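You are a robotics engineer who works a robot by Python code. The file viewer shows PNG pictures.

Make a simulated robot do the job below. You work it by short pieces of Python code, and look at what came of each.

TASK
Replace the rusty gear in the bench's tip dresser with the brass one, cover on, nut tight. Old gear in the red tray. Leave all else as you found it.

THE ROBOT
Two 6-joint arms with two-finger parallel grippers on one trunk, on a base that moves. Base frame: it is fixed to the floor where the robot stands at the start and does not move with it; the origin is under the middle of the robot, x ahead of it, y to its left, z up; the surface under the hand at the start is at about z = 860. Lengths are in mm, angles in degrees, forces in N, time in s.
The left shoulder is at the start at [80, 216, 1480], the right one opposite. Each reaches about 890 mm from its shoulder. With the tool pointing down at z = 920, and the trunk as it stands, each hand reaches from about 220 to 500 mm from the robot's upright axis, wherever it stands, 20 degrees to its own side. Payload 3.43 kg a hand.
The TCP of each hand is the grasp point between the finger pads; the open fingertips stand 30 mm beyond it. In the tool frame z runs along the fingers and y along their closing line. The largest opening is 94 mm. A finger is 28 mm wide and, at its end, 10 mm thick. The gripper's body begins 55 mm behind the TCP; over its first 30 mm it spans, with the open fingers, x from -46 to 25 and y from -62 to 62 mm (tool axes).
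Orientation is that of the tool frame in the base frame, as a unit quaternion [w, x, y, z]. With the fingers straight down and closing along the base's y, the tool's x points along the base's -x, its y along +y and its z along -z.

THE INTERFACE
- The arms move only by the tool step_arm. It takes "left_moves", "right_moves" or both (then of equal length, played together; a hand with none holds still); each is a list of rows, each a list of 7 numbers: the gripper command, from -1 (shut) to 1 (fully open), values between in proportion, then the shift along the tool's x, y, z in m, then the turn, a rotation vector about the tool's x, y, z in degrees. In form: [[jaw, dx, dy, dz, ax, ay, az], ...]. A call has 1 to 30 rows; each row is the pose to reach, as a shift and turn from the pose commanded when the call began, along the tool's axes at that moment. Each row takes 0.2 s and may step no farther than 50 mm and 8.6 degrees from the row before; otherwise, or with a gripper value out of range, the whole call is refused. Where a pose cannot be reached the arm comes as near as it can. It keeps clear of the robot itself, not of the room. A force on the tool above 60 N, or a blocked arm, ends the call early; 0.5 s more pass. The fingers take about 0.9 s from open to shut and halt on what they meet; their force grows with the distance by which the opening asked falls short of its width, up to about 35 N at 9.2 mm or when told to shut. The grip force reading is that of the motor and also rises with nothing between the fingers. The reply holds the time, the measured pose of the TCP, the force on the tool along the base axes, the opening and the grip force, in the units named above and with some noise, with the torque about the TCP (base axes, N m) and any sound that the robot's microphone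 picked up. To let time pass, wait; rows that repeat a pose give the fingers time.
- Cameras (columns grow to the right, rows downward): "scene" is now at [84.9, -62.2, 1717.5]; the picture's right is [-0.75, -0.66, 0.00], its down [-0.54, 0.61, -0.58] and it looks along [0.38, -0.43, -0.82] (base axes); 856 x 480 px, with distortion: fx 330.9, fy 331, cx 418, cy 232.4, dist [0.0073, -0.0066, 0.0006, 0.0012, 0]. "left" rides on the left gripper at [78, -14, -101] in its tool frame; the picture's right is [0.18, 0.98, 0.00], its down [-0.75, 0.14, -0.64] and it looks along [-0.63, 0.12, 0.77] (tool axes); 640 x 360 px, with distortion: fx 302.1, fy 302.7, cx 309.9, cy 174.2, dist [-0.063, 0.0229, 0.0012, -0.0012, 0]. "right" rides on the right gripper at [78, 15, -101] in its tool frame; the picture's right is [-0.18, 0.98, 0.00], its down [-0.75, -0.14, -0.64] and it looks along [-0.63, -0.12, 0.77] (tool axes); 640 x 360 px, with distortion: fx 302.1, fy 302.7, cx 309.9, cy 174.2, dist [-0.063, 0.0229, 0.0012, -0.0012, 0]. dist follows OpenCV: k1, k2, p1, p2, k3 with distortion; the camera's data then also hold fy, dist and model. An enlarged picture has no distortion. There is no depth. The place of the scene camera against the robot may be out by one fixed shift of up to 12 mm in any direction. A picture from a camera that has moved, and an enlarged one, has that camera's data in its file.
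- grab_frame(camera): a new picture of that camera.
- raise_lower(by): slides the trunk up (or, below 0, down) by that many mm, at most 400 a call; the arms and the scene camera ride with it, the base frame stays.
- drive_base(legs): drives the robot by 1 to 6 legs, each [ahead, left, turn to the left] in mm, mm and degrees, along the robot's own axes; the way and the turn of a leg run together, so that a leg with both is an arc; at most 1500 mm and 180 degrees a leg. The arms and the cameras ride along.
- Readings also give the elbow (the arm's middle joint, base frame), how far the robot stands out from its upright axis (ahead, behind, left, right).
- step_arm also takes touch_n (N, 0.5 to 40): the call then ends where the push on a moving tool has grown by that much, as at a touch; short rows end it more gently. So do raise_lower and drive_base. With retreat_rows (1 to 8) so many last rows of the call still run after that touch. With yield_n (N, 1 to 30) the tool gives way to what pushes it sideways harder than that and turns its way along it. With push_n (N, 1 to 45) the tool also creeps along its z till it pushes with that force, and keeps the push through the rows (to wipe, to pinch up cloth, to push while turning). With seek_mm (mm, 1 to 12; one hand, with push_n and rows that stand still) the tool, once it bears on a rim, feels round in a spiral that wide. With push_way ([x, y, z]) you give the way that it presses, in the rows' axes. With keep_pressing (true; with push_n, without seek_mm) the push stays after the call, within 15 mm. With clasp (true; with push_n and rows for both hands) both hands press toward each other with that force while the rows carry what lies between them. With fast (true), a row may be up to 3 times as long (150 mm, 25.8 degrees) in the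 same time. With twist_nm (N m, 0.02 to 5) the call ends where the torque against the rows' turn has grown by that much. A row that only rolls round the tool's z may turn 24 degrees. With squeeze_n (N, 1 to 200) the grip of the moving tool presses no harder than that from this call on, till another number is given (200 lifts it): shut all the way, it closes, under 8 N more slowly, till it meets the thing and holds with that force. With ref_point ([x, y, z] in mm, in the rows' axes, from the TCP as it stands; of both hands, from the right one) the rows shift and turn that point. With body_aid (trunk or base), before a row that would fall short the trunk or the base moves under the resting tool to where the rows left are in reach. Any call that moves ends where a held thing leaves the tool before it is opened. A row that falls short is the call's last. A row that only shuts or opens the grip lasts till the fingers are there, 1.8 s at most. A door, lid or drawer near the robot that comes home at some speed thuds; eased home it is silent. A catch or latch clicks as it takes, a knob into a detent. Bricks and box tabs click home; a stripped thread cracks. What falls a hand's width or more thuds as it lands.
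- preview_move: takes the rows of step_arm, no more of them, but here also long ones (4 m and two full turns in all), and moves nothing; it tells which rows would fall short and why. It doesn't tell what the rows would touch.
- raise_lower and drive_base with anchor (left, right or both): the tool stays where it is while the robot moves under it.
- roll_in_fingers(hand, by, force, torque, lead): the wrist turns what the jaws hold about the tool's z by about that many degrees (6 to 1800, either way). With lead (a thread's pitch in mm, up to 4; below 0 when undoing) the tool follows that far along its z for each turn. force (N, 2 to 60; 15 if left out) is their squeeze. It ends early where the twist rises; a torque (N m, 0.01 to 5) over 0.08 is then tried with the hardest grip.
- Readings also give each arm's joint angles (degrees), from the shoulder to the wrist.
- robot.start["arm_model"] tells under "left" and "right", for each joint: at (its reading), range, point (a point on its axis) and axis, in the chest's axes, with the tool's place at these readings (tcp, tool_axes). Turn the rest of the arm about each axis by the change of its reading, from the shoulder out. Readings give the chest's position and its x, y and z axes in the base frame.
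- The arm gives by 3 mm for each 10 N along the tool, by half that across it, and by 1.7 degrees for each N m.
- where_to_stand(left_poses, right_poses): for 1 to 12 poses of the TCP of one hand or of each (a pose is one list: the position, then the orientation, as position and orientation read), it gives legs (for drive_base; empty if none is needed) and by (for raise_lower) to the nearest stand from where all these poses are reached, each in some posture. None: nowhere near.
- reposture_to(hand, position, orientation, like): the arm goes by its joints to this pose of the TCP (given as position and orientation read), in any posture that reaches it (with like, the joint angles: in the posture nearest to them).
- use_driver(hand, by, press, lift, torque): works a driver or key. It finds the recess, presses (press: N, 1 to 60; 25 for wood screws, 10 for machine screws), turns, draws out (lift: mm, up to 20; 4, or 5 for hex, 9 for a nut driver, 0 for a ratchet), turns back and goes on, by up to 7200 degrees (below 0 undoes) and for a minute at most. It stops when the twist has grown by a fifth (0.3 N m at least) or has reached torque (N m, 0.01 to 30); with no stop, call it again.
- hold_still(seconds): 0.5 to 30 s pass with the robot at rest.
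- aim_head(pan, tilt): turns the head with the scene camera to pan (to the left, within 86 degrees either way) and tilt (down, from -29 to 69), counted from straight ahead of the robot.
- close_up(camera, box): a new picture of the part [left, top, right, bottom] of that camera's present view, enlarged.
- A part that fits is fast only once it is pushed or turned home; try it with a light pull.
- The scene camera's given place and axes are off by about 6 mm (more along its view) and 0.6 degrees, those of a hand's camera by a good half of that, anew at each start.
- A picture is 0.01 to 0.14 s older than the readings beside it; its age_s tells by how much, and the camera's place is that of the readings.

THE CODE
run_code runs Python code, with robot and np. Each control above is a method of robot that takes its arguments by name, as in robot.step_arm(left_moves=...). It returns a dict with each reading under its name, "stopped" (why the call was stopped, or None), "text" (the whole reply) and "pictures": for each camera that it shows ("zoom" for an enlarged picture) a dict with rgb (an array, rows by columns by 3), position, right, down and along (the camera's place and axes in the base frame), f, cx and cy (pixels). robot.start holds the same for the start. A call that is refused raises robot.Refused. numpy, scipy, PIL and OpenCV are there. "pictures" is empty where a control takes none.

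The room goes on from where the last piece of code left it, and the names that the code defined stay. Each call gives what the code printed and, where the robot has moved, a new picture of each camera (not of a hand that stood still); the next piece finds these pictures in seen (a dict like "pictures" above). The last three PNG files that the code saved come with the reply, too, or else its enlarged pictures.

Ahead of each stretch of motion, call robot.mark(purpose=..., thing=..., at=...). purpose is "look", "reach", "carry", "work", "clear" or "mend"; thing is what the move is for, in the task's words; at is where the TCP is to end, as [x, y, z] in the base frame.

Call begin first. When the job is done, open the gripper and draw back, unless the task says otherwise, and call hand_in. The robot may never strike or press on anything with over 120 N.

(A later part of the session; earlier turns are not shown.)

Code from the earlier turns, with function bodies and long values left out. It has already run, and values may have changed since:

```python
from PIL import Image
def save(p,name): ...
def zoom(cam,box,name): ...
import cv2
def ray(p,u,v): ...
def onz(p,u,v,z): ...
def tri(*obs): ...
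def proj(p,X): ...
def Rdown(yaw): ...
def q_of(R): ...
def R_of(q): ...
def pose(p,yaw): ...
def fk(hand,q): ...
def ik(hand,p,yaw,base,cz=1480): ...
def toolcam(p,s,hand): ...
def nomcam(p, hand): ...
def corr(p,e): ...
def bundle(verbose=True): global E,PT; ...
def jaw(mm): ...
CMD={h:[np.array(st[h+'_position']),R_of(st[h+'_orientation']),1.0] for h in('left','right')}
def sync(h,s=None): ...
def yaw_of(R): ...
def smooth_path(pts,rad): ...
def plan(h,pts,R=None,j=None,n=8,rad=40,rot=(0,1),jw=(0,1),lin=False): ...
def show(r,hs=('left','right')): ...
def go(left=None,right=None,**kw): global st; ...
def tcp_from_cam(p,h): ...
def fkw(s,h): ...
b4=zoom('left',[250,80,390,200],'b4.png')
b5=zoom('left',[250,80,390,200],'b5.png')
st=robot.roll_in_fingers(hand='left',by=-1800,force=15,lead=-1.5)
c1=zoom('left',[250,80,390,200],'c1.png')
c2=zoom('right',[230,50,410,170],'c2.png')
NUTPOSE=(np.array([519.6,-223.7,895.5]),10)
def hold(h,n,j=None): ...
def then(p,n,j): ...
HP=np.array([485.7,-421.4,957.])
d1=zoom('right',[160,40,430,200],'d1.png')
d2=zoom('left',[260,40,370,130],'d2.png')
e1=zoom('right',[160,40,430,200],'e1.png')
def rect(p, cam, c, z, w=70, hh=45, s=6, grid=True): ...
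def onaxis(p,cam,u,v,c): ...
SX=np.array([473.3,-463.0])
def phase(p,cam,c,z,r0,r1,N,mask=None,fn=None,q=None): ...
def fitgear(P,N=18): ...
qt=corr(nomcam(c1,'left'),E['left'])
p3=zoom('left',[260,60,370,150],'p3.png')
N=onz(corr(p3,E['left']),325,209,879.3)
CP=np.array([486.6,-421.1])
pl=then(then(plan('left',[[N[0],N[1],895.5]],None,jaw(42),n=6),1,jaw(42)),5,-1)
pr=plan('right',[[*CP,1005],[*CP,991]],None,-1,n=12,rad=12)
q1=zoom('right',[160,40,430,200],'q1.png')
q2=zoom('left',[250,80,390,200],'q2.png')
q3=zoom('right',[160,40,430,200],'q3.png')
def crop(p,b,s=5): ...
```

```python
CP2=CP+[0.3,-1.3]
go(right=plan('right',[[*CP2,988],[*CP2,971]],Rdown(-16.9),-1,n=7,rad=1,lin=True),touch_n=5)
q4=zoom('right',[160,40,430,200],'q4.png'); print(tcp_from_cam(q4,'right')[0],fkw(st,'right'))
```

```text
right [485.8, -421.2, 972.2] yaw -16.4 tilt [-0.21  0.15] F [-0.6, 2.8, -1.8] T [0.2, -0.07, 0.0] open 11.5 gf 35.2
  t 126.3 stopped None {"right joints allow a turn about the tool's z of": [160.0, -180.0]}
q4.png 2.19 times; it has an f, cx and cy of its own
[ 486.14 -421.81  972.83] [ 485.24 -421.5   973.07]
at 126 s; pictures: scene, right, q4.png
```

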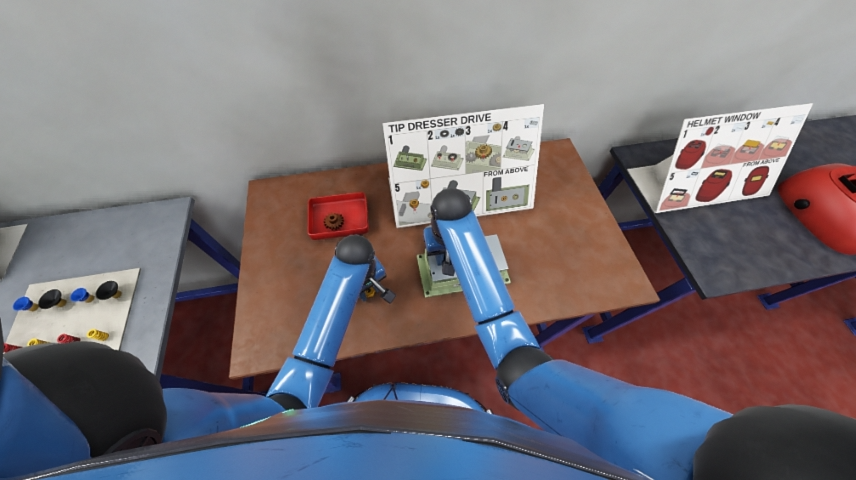

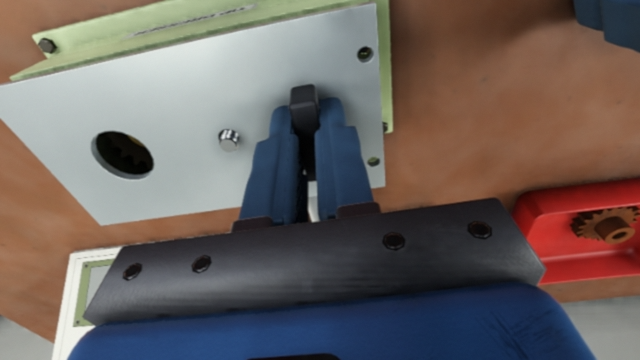

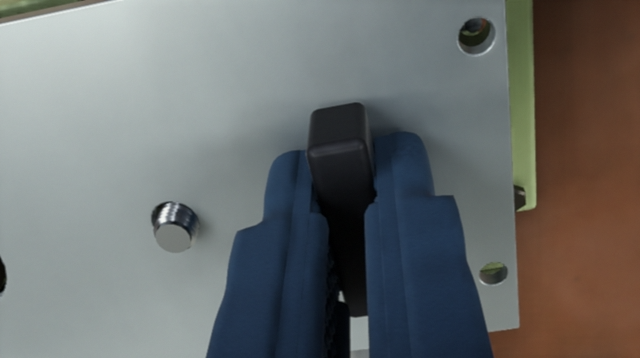

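```python
CP3=CP2+[0.6,0.9]
go(right=plan('right',[[*CP3,968.5],[*CP3,952]],Rdown(-17.0),-1,n=8,rad=1,lin=True),touch_n=10)
q5=zoom('right',[160,40,430,200],'q5.png'); print(tcp_from_cam(q5,'right')[0],fkw(st,'right'))
```

```text
right [486.8, -420.3, 957.9] yaw -16.6 tilt [-0.13 -0.1 ] F [0.2, -0.8, -1.5] T [0.14, -0.1, 0.0] open 11.5 gf 35.2
  t 128.7 stopped stopped in row 8 (right hand): the force on the tool changed by as much as was asked; the commanded pose now lies on the row's line, as far along as the tool got {"right joints allow a turn about the tool's z of": [160.0, -180.0], 'stopped in row 8 (right hand)': "the force on the tool changed by as much as was asked; the commanded pose now lies on the row's line, as far along as the tool got"}
q5.png 2.19 times; it has an f, cx and cy of its own
[ 486.53 -421.59  958.01] [ 486.12 -421.24  957.82]
at 129 s; pictures: scene, right, q5.png
```

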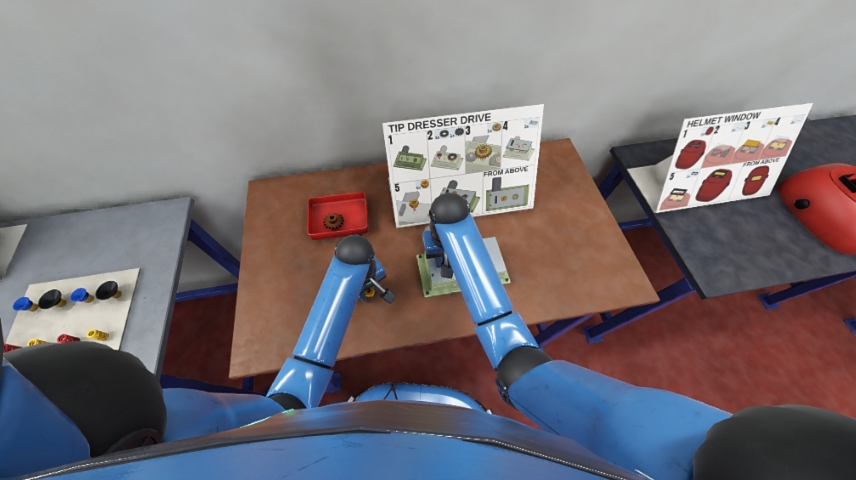

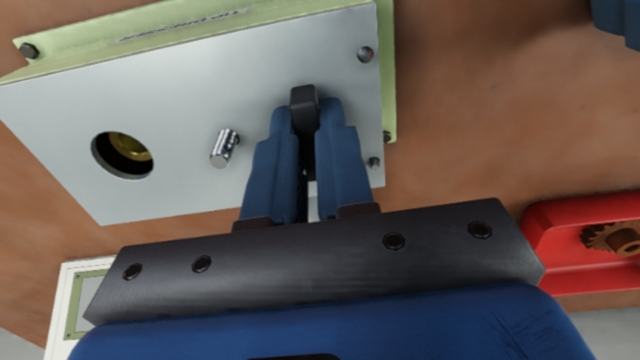

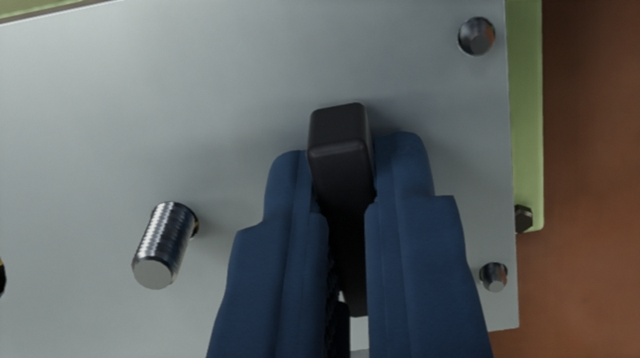

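```python
PARK=np.array([345,-665,1005.])
robot.mark(purpose='clear',thing='cover',at=PARK.tolist())
CMD['right']=[np.array([486.5,-421.0,957.9]),Rdown(-16.7),jaw(28)]
go(right=([[jaw(w),0,0,0,0,0,0] for w in(12,22,28)],list(CMD['right'])))
robot.mark(purpose='carry',thing='nut',at=[*SX,968])
pr=then(plan('right',[[486.5,-421,1005],PARK],Rdown(-8),jaw(28),n=12,rad=22,rot=(.2,1)),5,jaw(28))
CMD['left'][0]=np.array([519.7,-224.1,894.8])
pl=plan('left',[[519.7,-224.1,1005],[*SX,1008],[*SX,991]],None,-1,n=15,rad=60)
pl=(hold('left',2)+pl[0],pl[1])
Pl=CMD['left'][0]+CMD['left'][1].apply(np.array(pl[0])[:,1:4]*1000); Pr=CMD['right'][0]+CMD['right'][1].apply(np.array(pr[0])[:,1:4]*1000)
print(np.c_[Pl,Pr,np.linalg.norm(Pl-Pr,axis=1)].round(0))
print(robot.preview_move(left_moves=pl[0],right_moves=pr[0])['text'])
assert np.linalg.norm(Pl-Pr,axis=1).min()>190
go(left=pl,right=pr)
s1=zoom('left',[250,60,390,180],'s1.png'); print(tcp_from_cam(s1,'left')[0],fkw(st,'left'))
s2=zoom('right',[520,110,640,230],'s2.png')
```

```text
right [488.9, -420.7, 956.7] yaw -16.8 tilt [-0.13 -0.1 ] F [0.0, -0.2, -0.6] T [-0.04, -0.03, 0.0] open 27.5 gf 0.0
  t 130.0 stopped None {'left_mean force': [0.2, -0.03, 0.03], 'right_mean force': [-0.25, -0.05, -0.03], "right joints allow a turn about the tool's z of": [160.0, -180.0]}
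[[ 520. -224.  895.  486. -421.  969.  213.]
 [ 520. -224.  895.  486. -421.  989.  221.]
 [ 520. -224.  904.  477. -437. 1005.  240.]
 [ 520. -224.  919.  461. -465. 1005.  262.]
 [ 520. -224.  939.  444. -495. 1005.  289.]
 [ 520. -225.  963.  425. -526. 1005.  318.]
 [ 518. -235.  987.  407. -558. 1005.  341.]
 [ 513. -260. 1003.  390. -588. 1005.  351.]
 [ 507. -290. 1006.  374. -615. 1005.  351.]
 [ 501. -321. 1006.  361. -638. 1005.  347.]
 [ 495. -351. 1007.  351. -655. 1005.  337.]
 [ 489. -380. 1007.  345. -665. 1005.  320.]
 [ 484. -407. 1007.  345. -665. 1005.  293.]
 [ 480. -430. 1007.  345. -665. 1005.  271.]
 [ 476. -450. 1005.  345. -665. 1005.  252.]
 [ 473. -463. 1000.  345. -665. 1005.  239.]
 [ 473. -463.  991.  345. -665. 1005.  240.]]
every row is in reach
left [472.7, -463.9, 989.4] yaw 9.9 tilt [0.1  0.12] F [-0.2, -0.5, -0.3] T [-0.02, -0.04, -0.02] open 30.8 gf 35.4
right [344.3, -665.5, 1003.6] yaw -8.4 tilt [-0.11  0.01] F [-0.2, -0.7, -0.5] T [0.01, 0.01, 0.0] open 27.5 gf 0.1
  t 133.9 stopped None {"left joints allow a turn about the tool's z of": [250.0, -90.0], "right joints allow a turn about the tool's z of": [200.0, -130.0]}
s1.png 2.95 times; it has an f, cx and cy of its own
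[ 473.15 -464.75  990.81] [ 471.76 -463.68  990.29]
s2.png 2.85 times; it has an f, cx and cy of its own
at 134 s; pictures: scene, right, left, s1.png, s2.png
```

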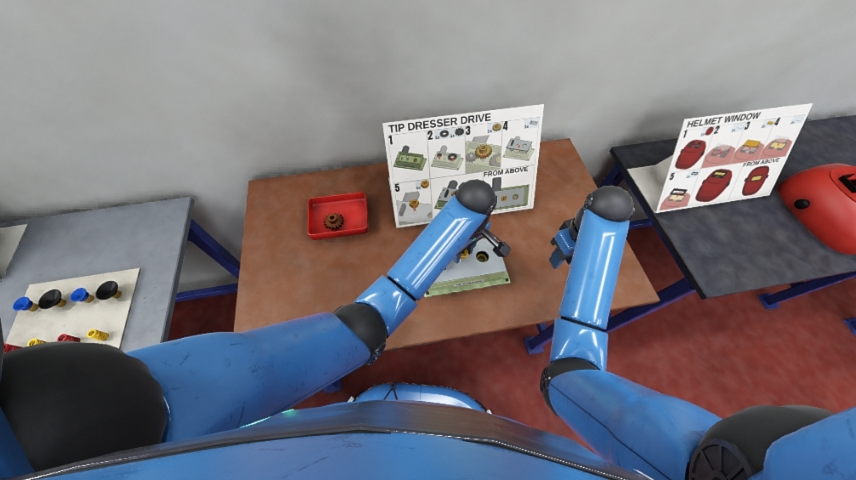

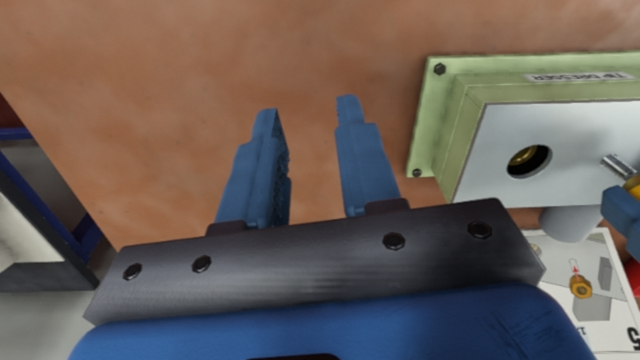

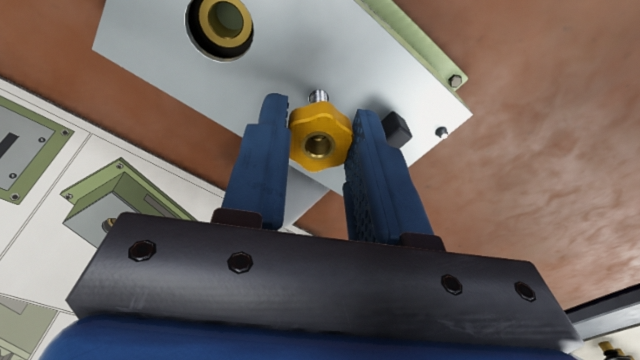

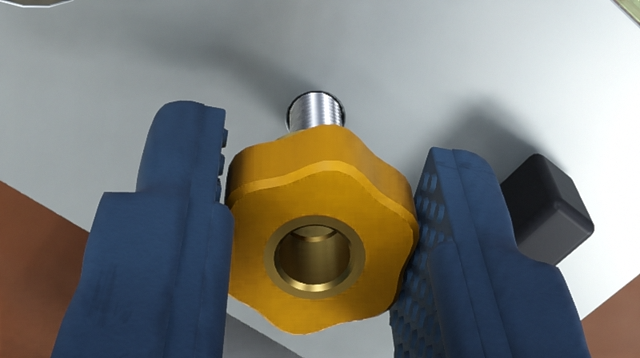

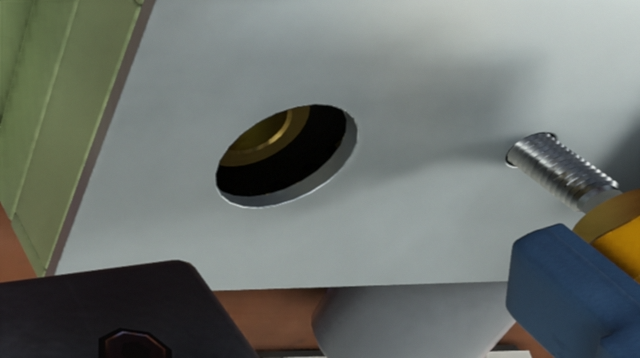

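```python
qt=corr(nomcam(s1,'left'),E['left']); R=tcp_from_cam(s1,'left')[1]
nut=onz(qt,315,257,15.4); hole=onz(qt,316,118,990.2-924)
print(nut,hole,R.apply(hole-nut))
print(onz(qt,287,118,66.2),onz(qt,345,118,66.2),onz(qt,316,91,66.2))
```

```text
[ 0.27  0.39 15.4 ] [-1.97  2.05 66.2 ] [  2.     2.02 -50.8 ]
[-3.04 -3.47 66.2 ] [-0.9   7.58 66.2 ] [ 3.45  0.91 66.2 ]
at 134 s; pictures: none, as the robot has not moved
```

```python
NX=SX+[1.2,1.2]
go(left=plan('left',[[*NX,988.5],[*NX,963]],None,-1,n=11,rad=1,lin=True),touch_n=5)
t1=zoom('left',[250,80,390,200],'t1.png'); print(tcp_from_cam(t1,'left')[0],fkw(st,'left'))
t2=zoom('right',[560,120,640,220],'t2.png')
```

```text
left [472.8, -462.5, 967.6] yaw 9.9 tilt [0.11 0.01] F [-0.4, -2.9, -2.8] T [-0.08, 0.0, 0.0] open 30.8 gf 35.5
  t 136.6 stopped stopped in row 11 (left hand): the force on the tool changed by as much as was asked; the commanded pose now lies on the row's line, as far along as the tool got {"left joints allow a turn about the tool's z of": [240.0, -90.0], 'stopped in row 11 (left hand)': "the force on the tool changed by as much as was asked; the commanded pose now lies on the row's line, as far along as the tool got"}
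t1.png 2.96 times; it has an f, cx and cy of its own
[ 473.79 -463.35  966.86] [ 474.47 -461.27  967.47]
t2.png 3.43 times; it has an f, cx and cy of its own
at 137 s; pictures: scene, left, t1.png, t2.png
```

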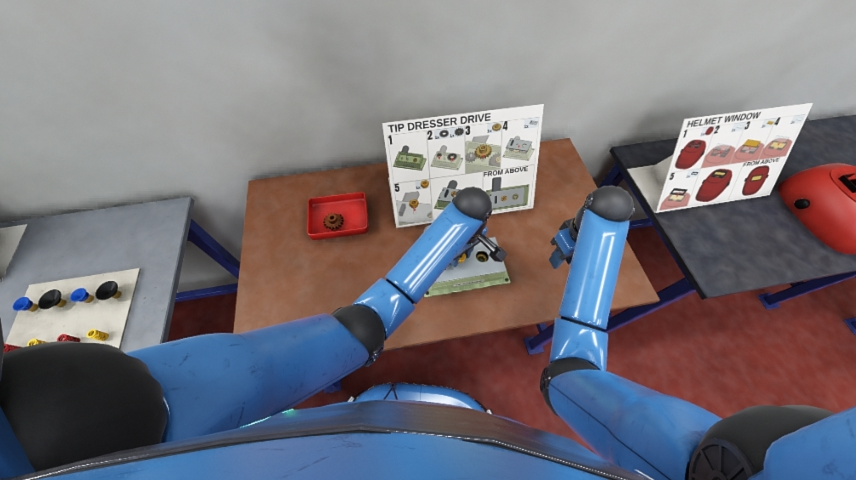

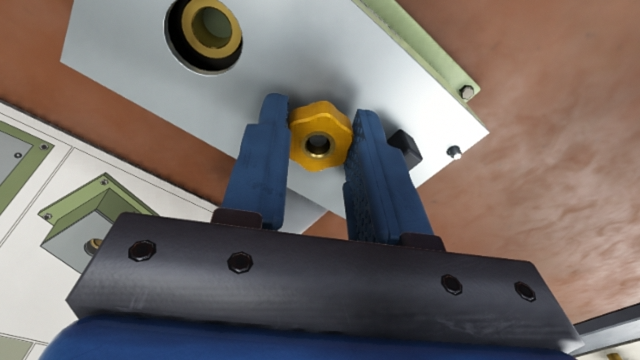

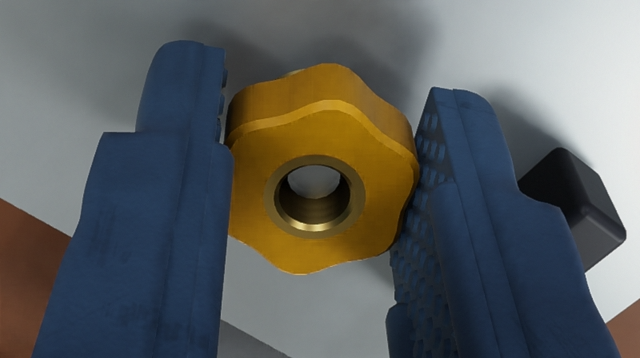

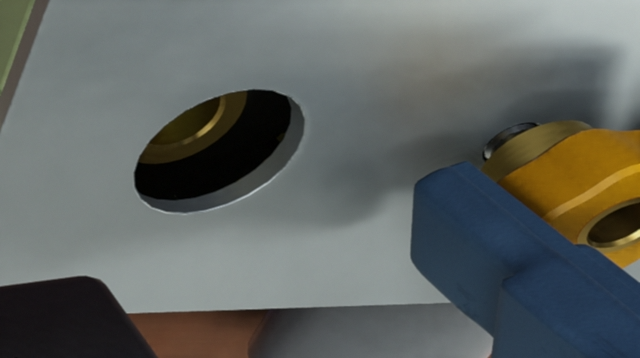

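```python
robot.mark(purpose='work',thing='nut',at=[*SX,962])
st=robot.roll_in_fingers(hand='left',by=1800,force=15,torque=1.0,lead=1.5)
show(st,['left']); sync('left'); print(st['text'])
u1=zoom('left',[250,80,390,200],'u1.png'); print(tcp_from_cam(u1,'left')[0],fkw(st,'left'))
u2=zoom('right',[560,120,640,220],'u2.png')
```

```text
left [474.2, -462.6, 957.8] yaw -69.8 tilt [0.07 0.09] F [0.5, -0.1, 0.6] T [-0.01, 0.02, 0.01] open 48.8 gf 0.1
  t 208.5 stopped it turns too hard, or the strokes slip, at about 0.73 N m {'left_mean force': [0.06, 0.13, 0.37], 'right_mean force': [0.32, -0.09, 0.23], 'fingers rolled': 1481.0, 'strokes': 12}
time_s: 208.5
left_position: [474.2, -462.6, 957.8]
left_orientation: [0.0, 0.572, 0.82, 0.001]
left_contact_force: [0.5, -0.1, 0.6]
left_mean force: [0.06, 0.13, 0.37]
left_torque: [-0.01, 0.02, 0.01]
left_opening: 48.8
left_gripper_force: 0.1
left_joint angles: [-35.7, 22.9, 0.0, 74.4, -0.1, -97.3, -2.8]
left_elbow: [346.2, -169.4, 1161.3]
right_position: [343.2, -664.3, 1001.5]
right_orientation: [-0.001, 0.073, 0.997, 0.0]
right_contact_force: [0.4, 0.1, -0.4]
right_mean force: [0.32, -0.09, 0.23]
right_torque: [0.0, -0.02, 0.0]
right_opening: 27.5
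right_gripper_force: 0.1
right_joint angles: [13.8, 9.8, 0.0, 101.2, 0.0, -111.1, -36.7]
right_elbow: [122.9, -443.1, 1128.3]
trunk travel left (down, up): [-812.0, 28.0]
robot x, y, heading: [96.3, -153.7, -31.1]
stands out: [535.0, 387.0, 335.0, 367.0]
chest position: [99.6, -151.9, 1480.4]
chest axes: [[0.8551, -0.5184, -0.0003], [0.5184, 0.8551, 0.0001], [0.0002, -0.0002, 1.0]]
head pan, tilt: [4.9, 60.0]
fingers rolled: 1481.0
strokes: 12
stopped: it turns too hard, or the strokes slip, at about 0.73 N m
u1.png 2.96 times; it has an f, cx and cy of its own
[ 474.03 -464.24  958.28] [ 473.87 -463.64  959.75]
u2.png 3.43 times; it has an f, cx and cy of its own
at 209 s; pictures: scene, left, u1.png, u2.png
```

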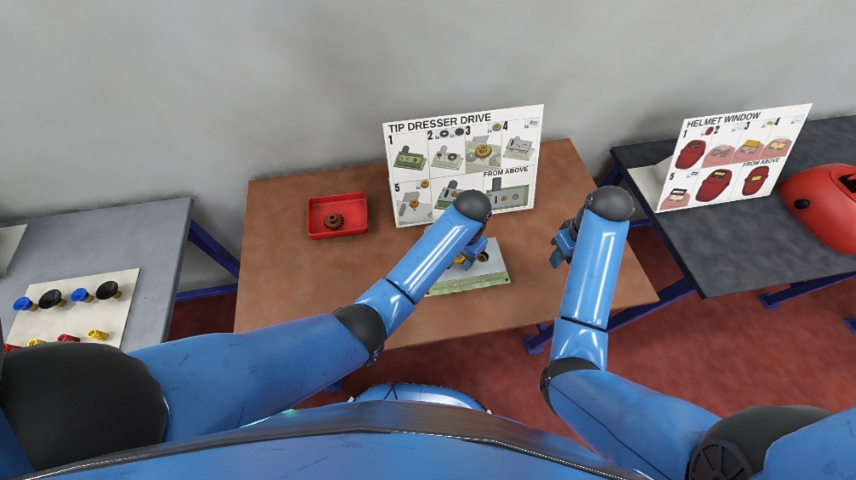

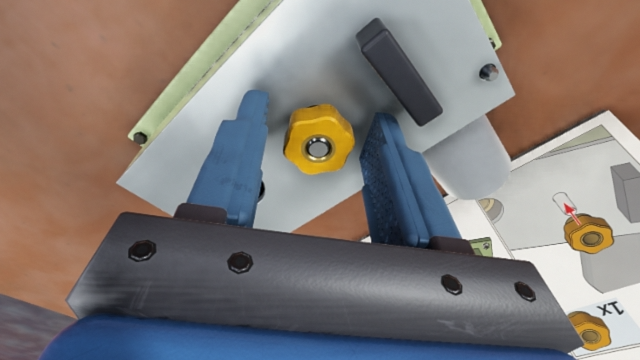

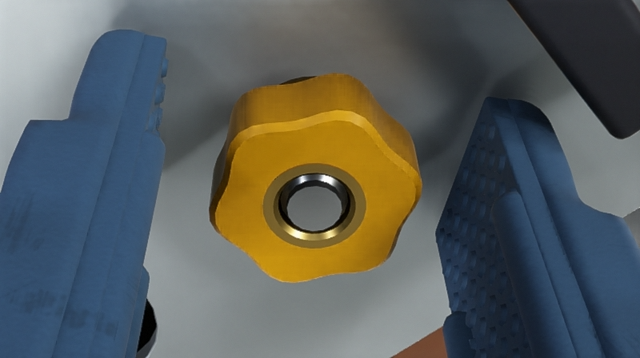

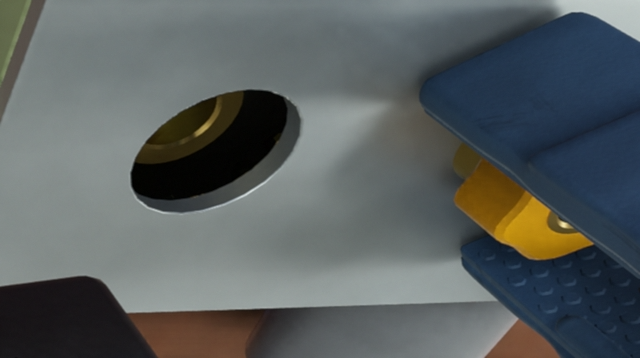

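```python
ims=[]
for p,ring,stud in((b4,(315,194),(315,198)),(b5,(319,190),(319,189)),(u1,(314,205),(314,209))):
    q=corr(p,E['left']); c=onz(q,*ring,946.5)
    fn=lambda im:((im[...,0]-im[...,2])>50).astype(np.float32)
    y=yaw_of(tcp_from_cam(p,'left')[1])
    print(c,phase(p,'left',c,946.5,15.2,16.2,6,mask=lambda a:np.abs((a-y+180)%360-180)<=60,fn=fn))
    ims.append(rect(p,'left',c,946.5,w=20,hh=20,s=10))
Image.fromarray(np.hstack(ims)).save('r1.png')
```

```text
[ 472.99 -463.73  946.5 ] -18.56758814169883
[ 472.73 -462.35  946.5 ] -15.828906278410905
[ 473.5  -463.02  946.5 ] -17.97990264741184
at 209 s; pictures: r1.png
```

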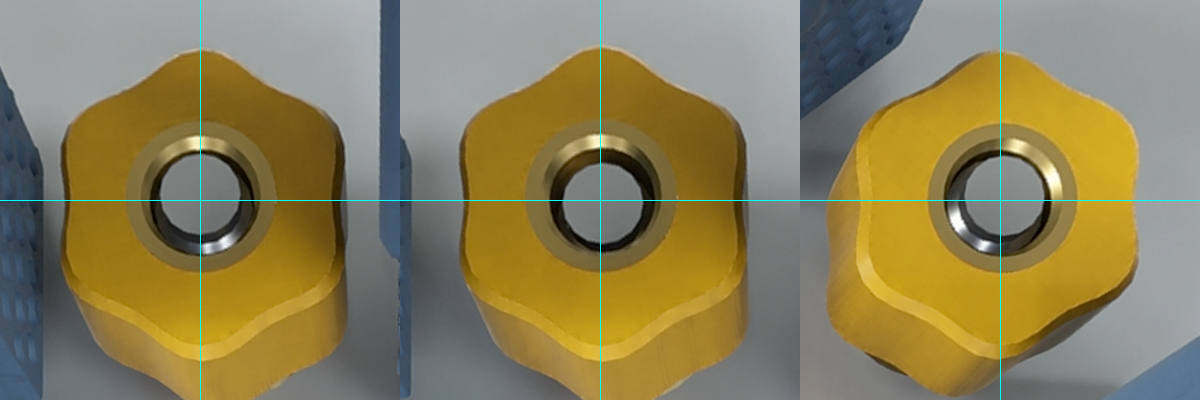

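```python
END=np.array([510,-220,1030.])
robot.mark(purpose='clear',thing='nut',at=END.tolist())
CMD['left']=[np.array([474.0,-463.4,958.6]),R_of(st['left_orientation']),jaw(48.8)]
go(left=plan('left',[[474,-463.4,1030],END],Rdown(-40),1,n=12,rad=35,rot=(.15,1),jw=(.35,.9)))
v1=zoom('scene',[410,230,520,300],'v1.png')
v2=zoom('scene',[240,180,390,275],'v2.png')
v3=zoom('right',[430,70,640,230],'v3.png')
```

```text
left [492.7, -349.5, 1027.8] yaw -55.0 tilt [ 0.15 -0.21] F [-0.4, -0.2, 1.0] T [0.01, 0.0, 0.0] open 67.5 gf 0.0
  t 210.5 stopped None {'left hand out of reach, approached as far as the arm can': 'row 7 (row 7: joint 5 at its end (1 is at the shoulder); short by 12.0 mm and 1.0 degrees)', "left joints allow a turn about the tool's z of": [170.0, -160.0]}
v1.png 6.85 times; it has an f, cx and cy of its own
v2.png 5.04 times; it has an f, cx and cy of its own
v3.png 2.14 times; it has an f, cx and cy of its own
at 211 s; pictures: scene, left, v1.png, v2.png, v3.png
```

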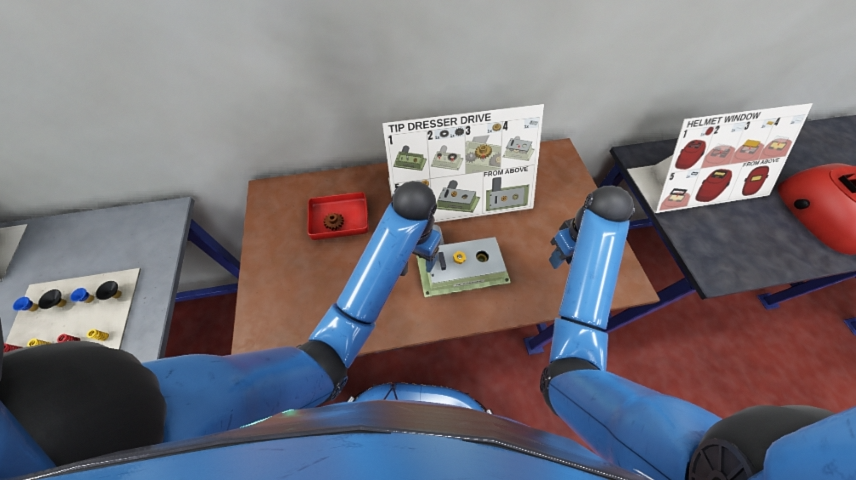

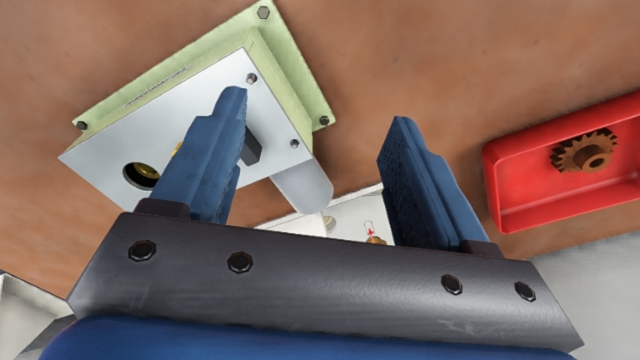

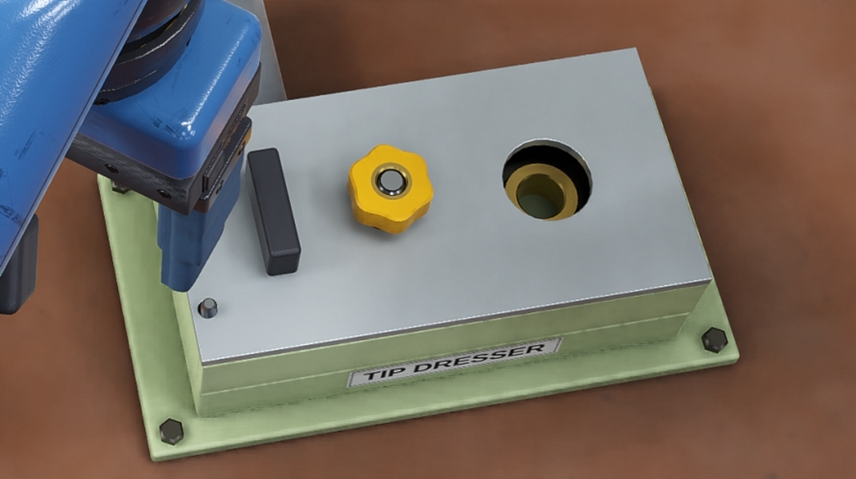

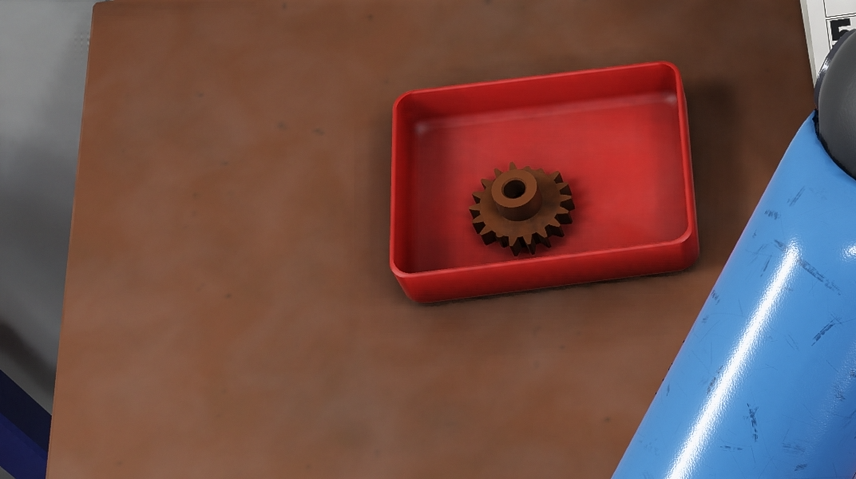

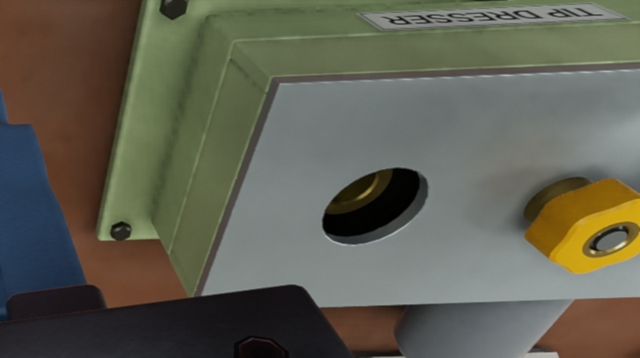

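```python
sync('left'); CMD['left'][2]=jaw(67.5); END=np.array([640,-190,1015.])
pl=plan('left',[END],Rdown(-45),1,n=8); pr=plan('right',[CMD['right'][0]+[-25,-25,0]],None,1,n=8)
t=robot.preview_move(left_moves=pl[0],right_moves=pr[0])['text']; print(t)
if t.startswith('every row'):
    robot.mark(purpose='clear',thing='tip dresser',at=END.tolist())
    go(left=pl,right=pr)
    w1=zoom('scene',[295,175,525,305],'w1.png')
```

```text
every row is in reach
left [637.7, -188.9, 1014.6] yaw -44.7 tilt [-0.02 -0.36] F [0.3, -0.1, 0.0] T [0.01, 0.01, 0.01] open 94.1 gf 0.0
right [319.3, -689.5, 1003.1] yaw -8.3 tilt [0.01 0.11] F [0.2, 0.1, -0.9] T [0.02, -0.02, -0.03] open 93.8 gf 0.1
  t 213.3 stopped None {"left joints allow a turn about the tool's z of": [150.0, -190.0], "right joints allow a turn about the tool's z of": [210.0, -130.0]}
w1.png 3.69 times; it has an f, cx and cy of its own
at 213 s; pictures: scene, right, left, w1.png
```

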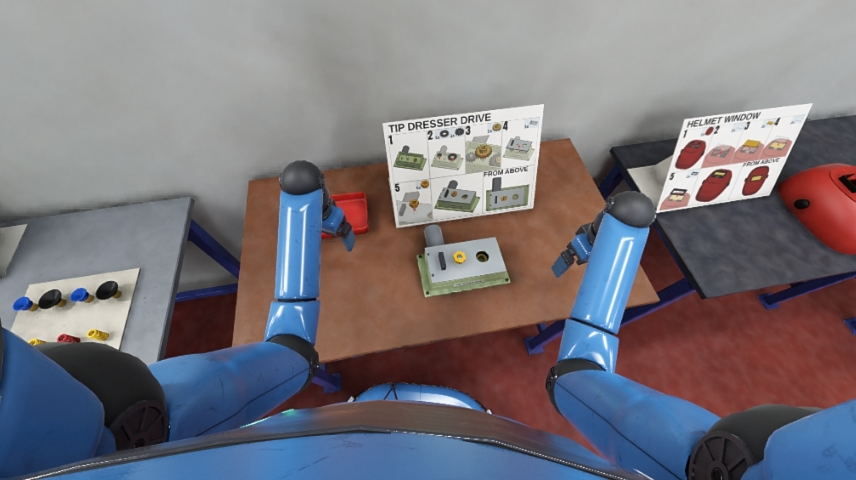

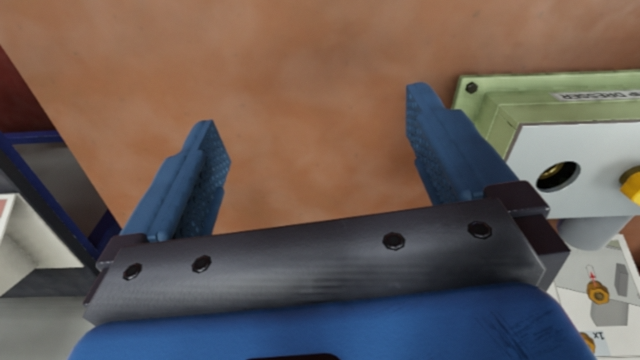

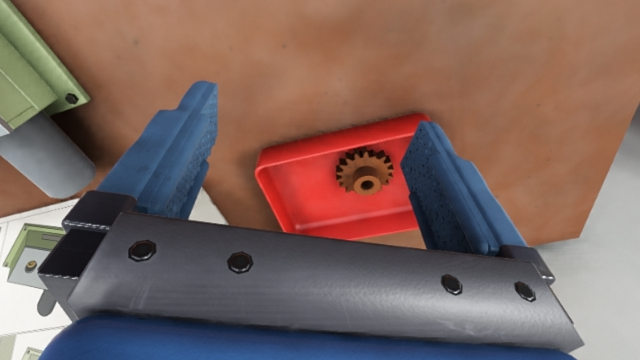

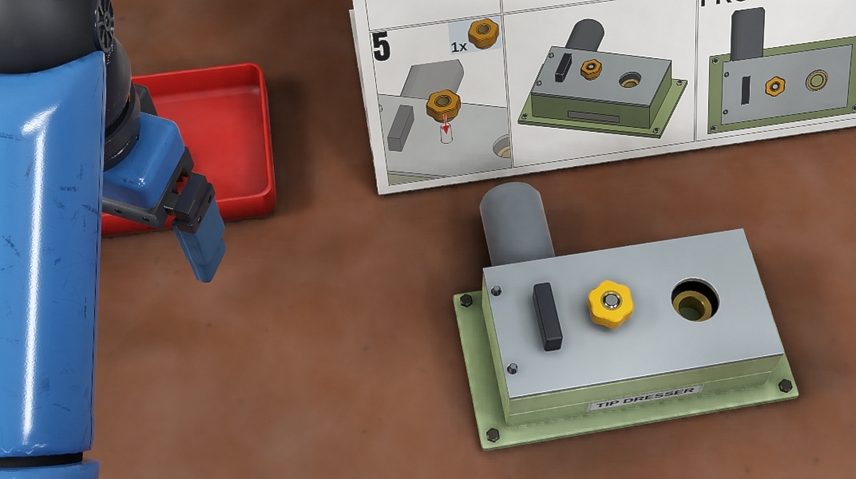

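Request:
hand_in()

```text
Handed in.
```

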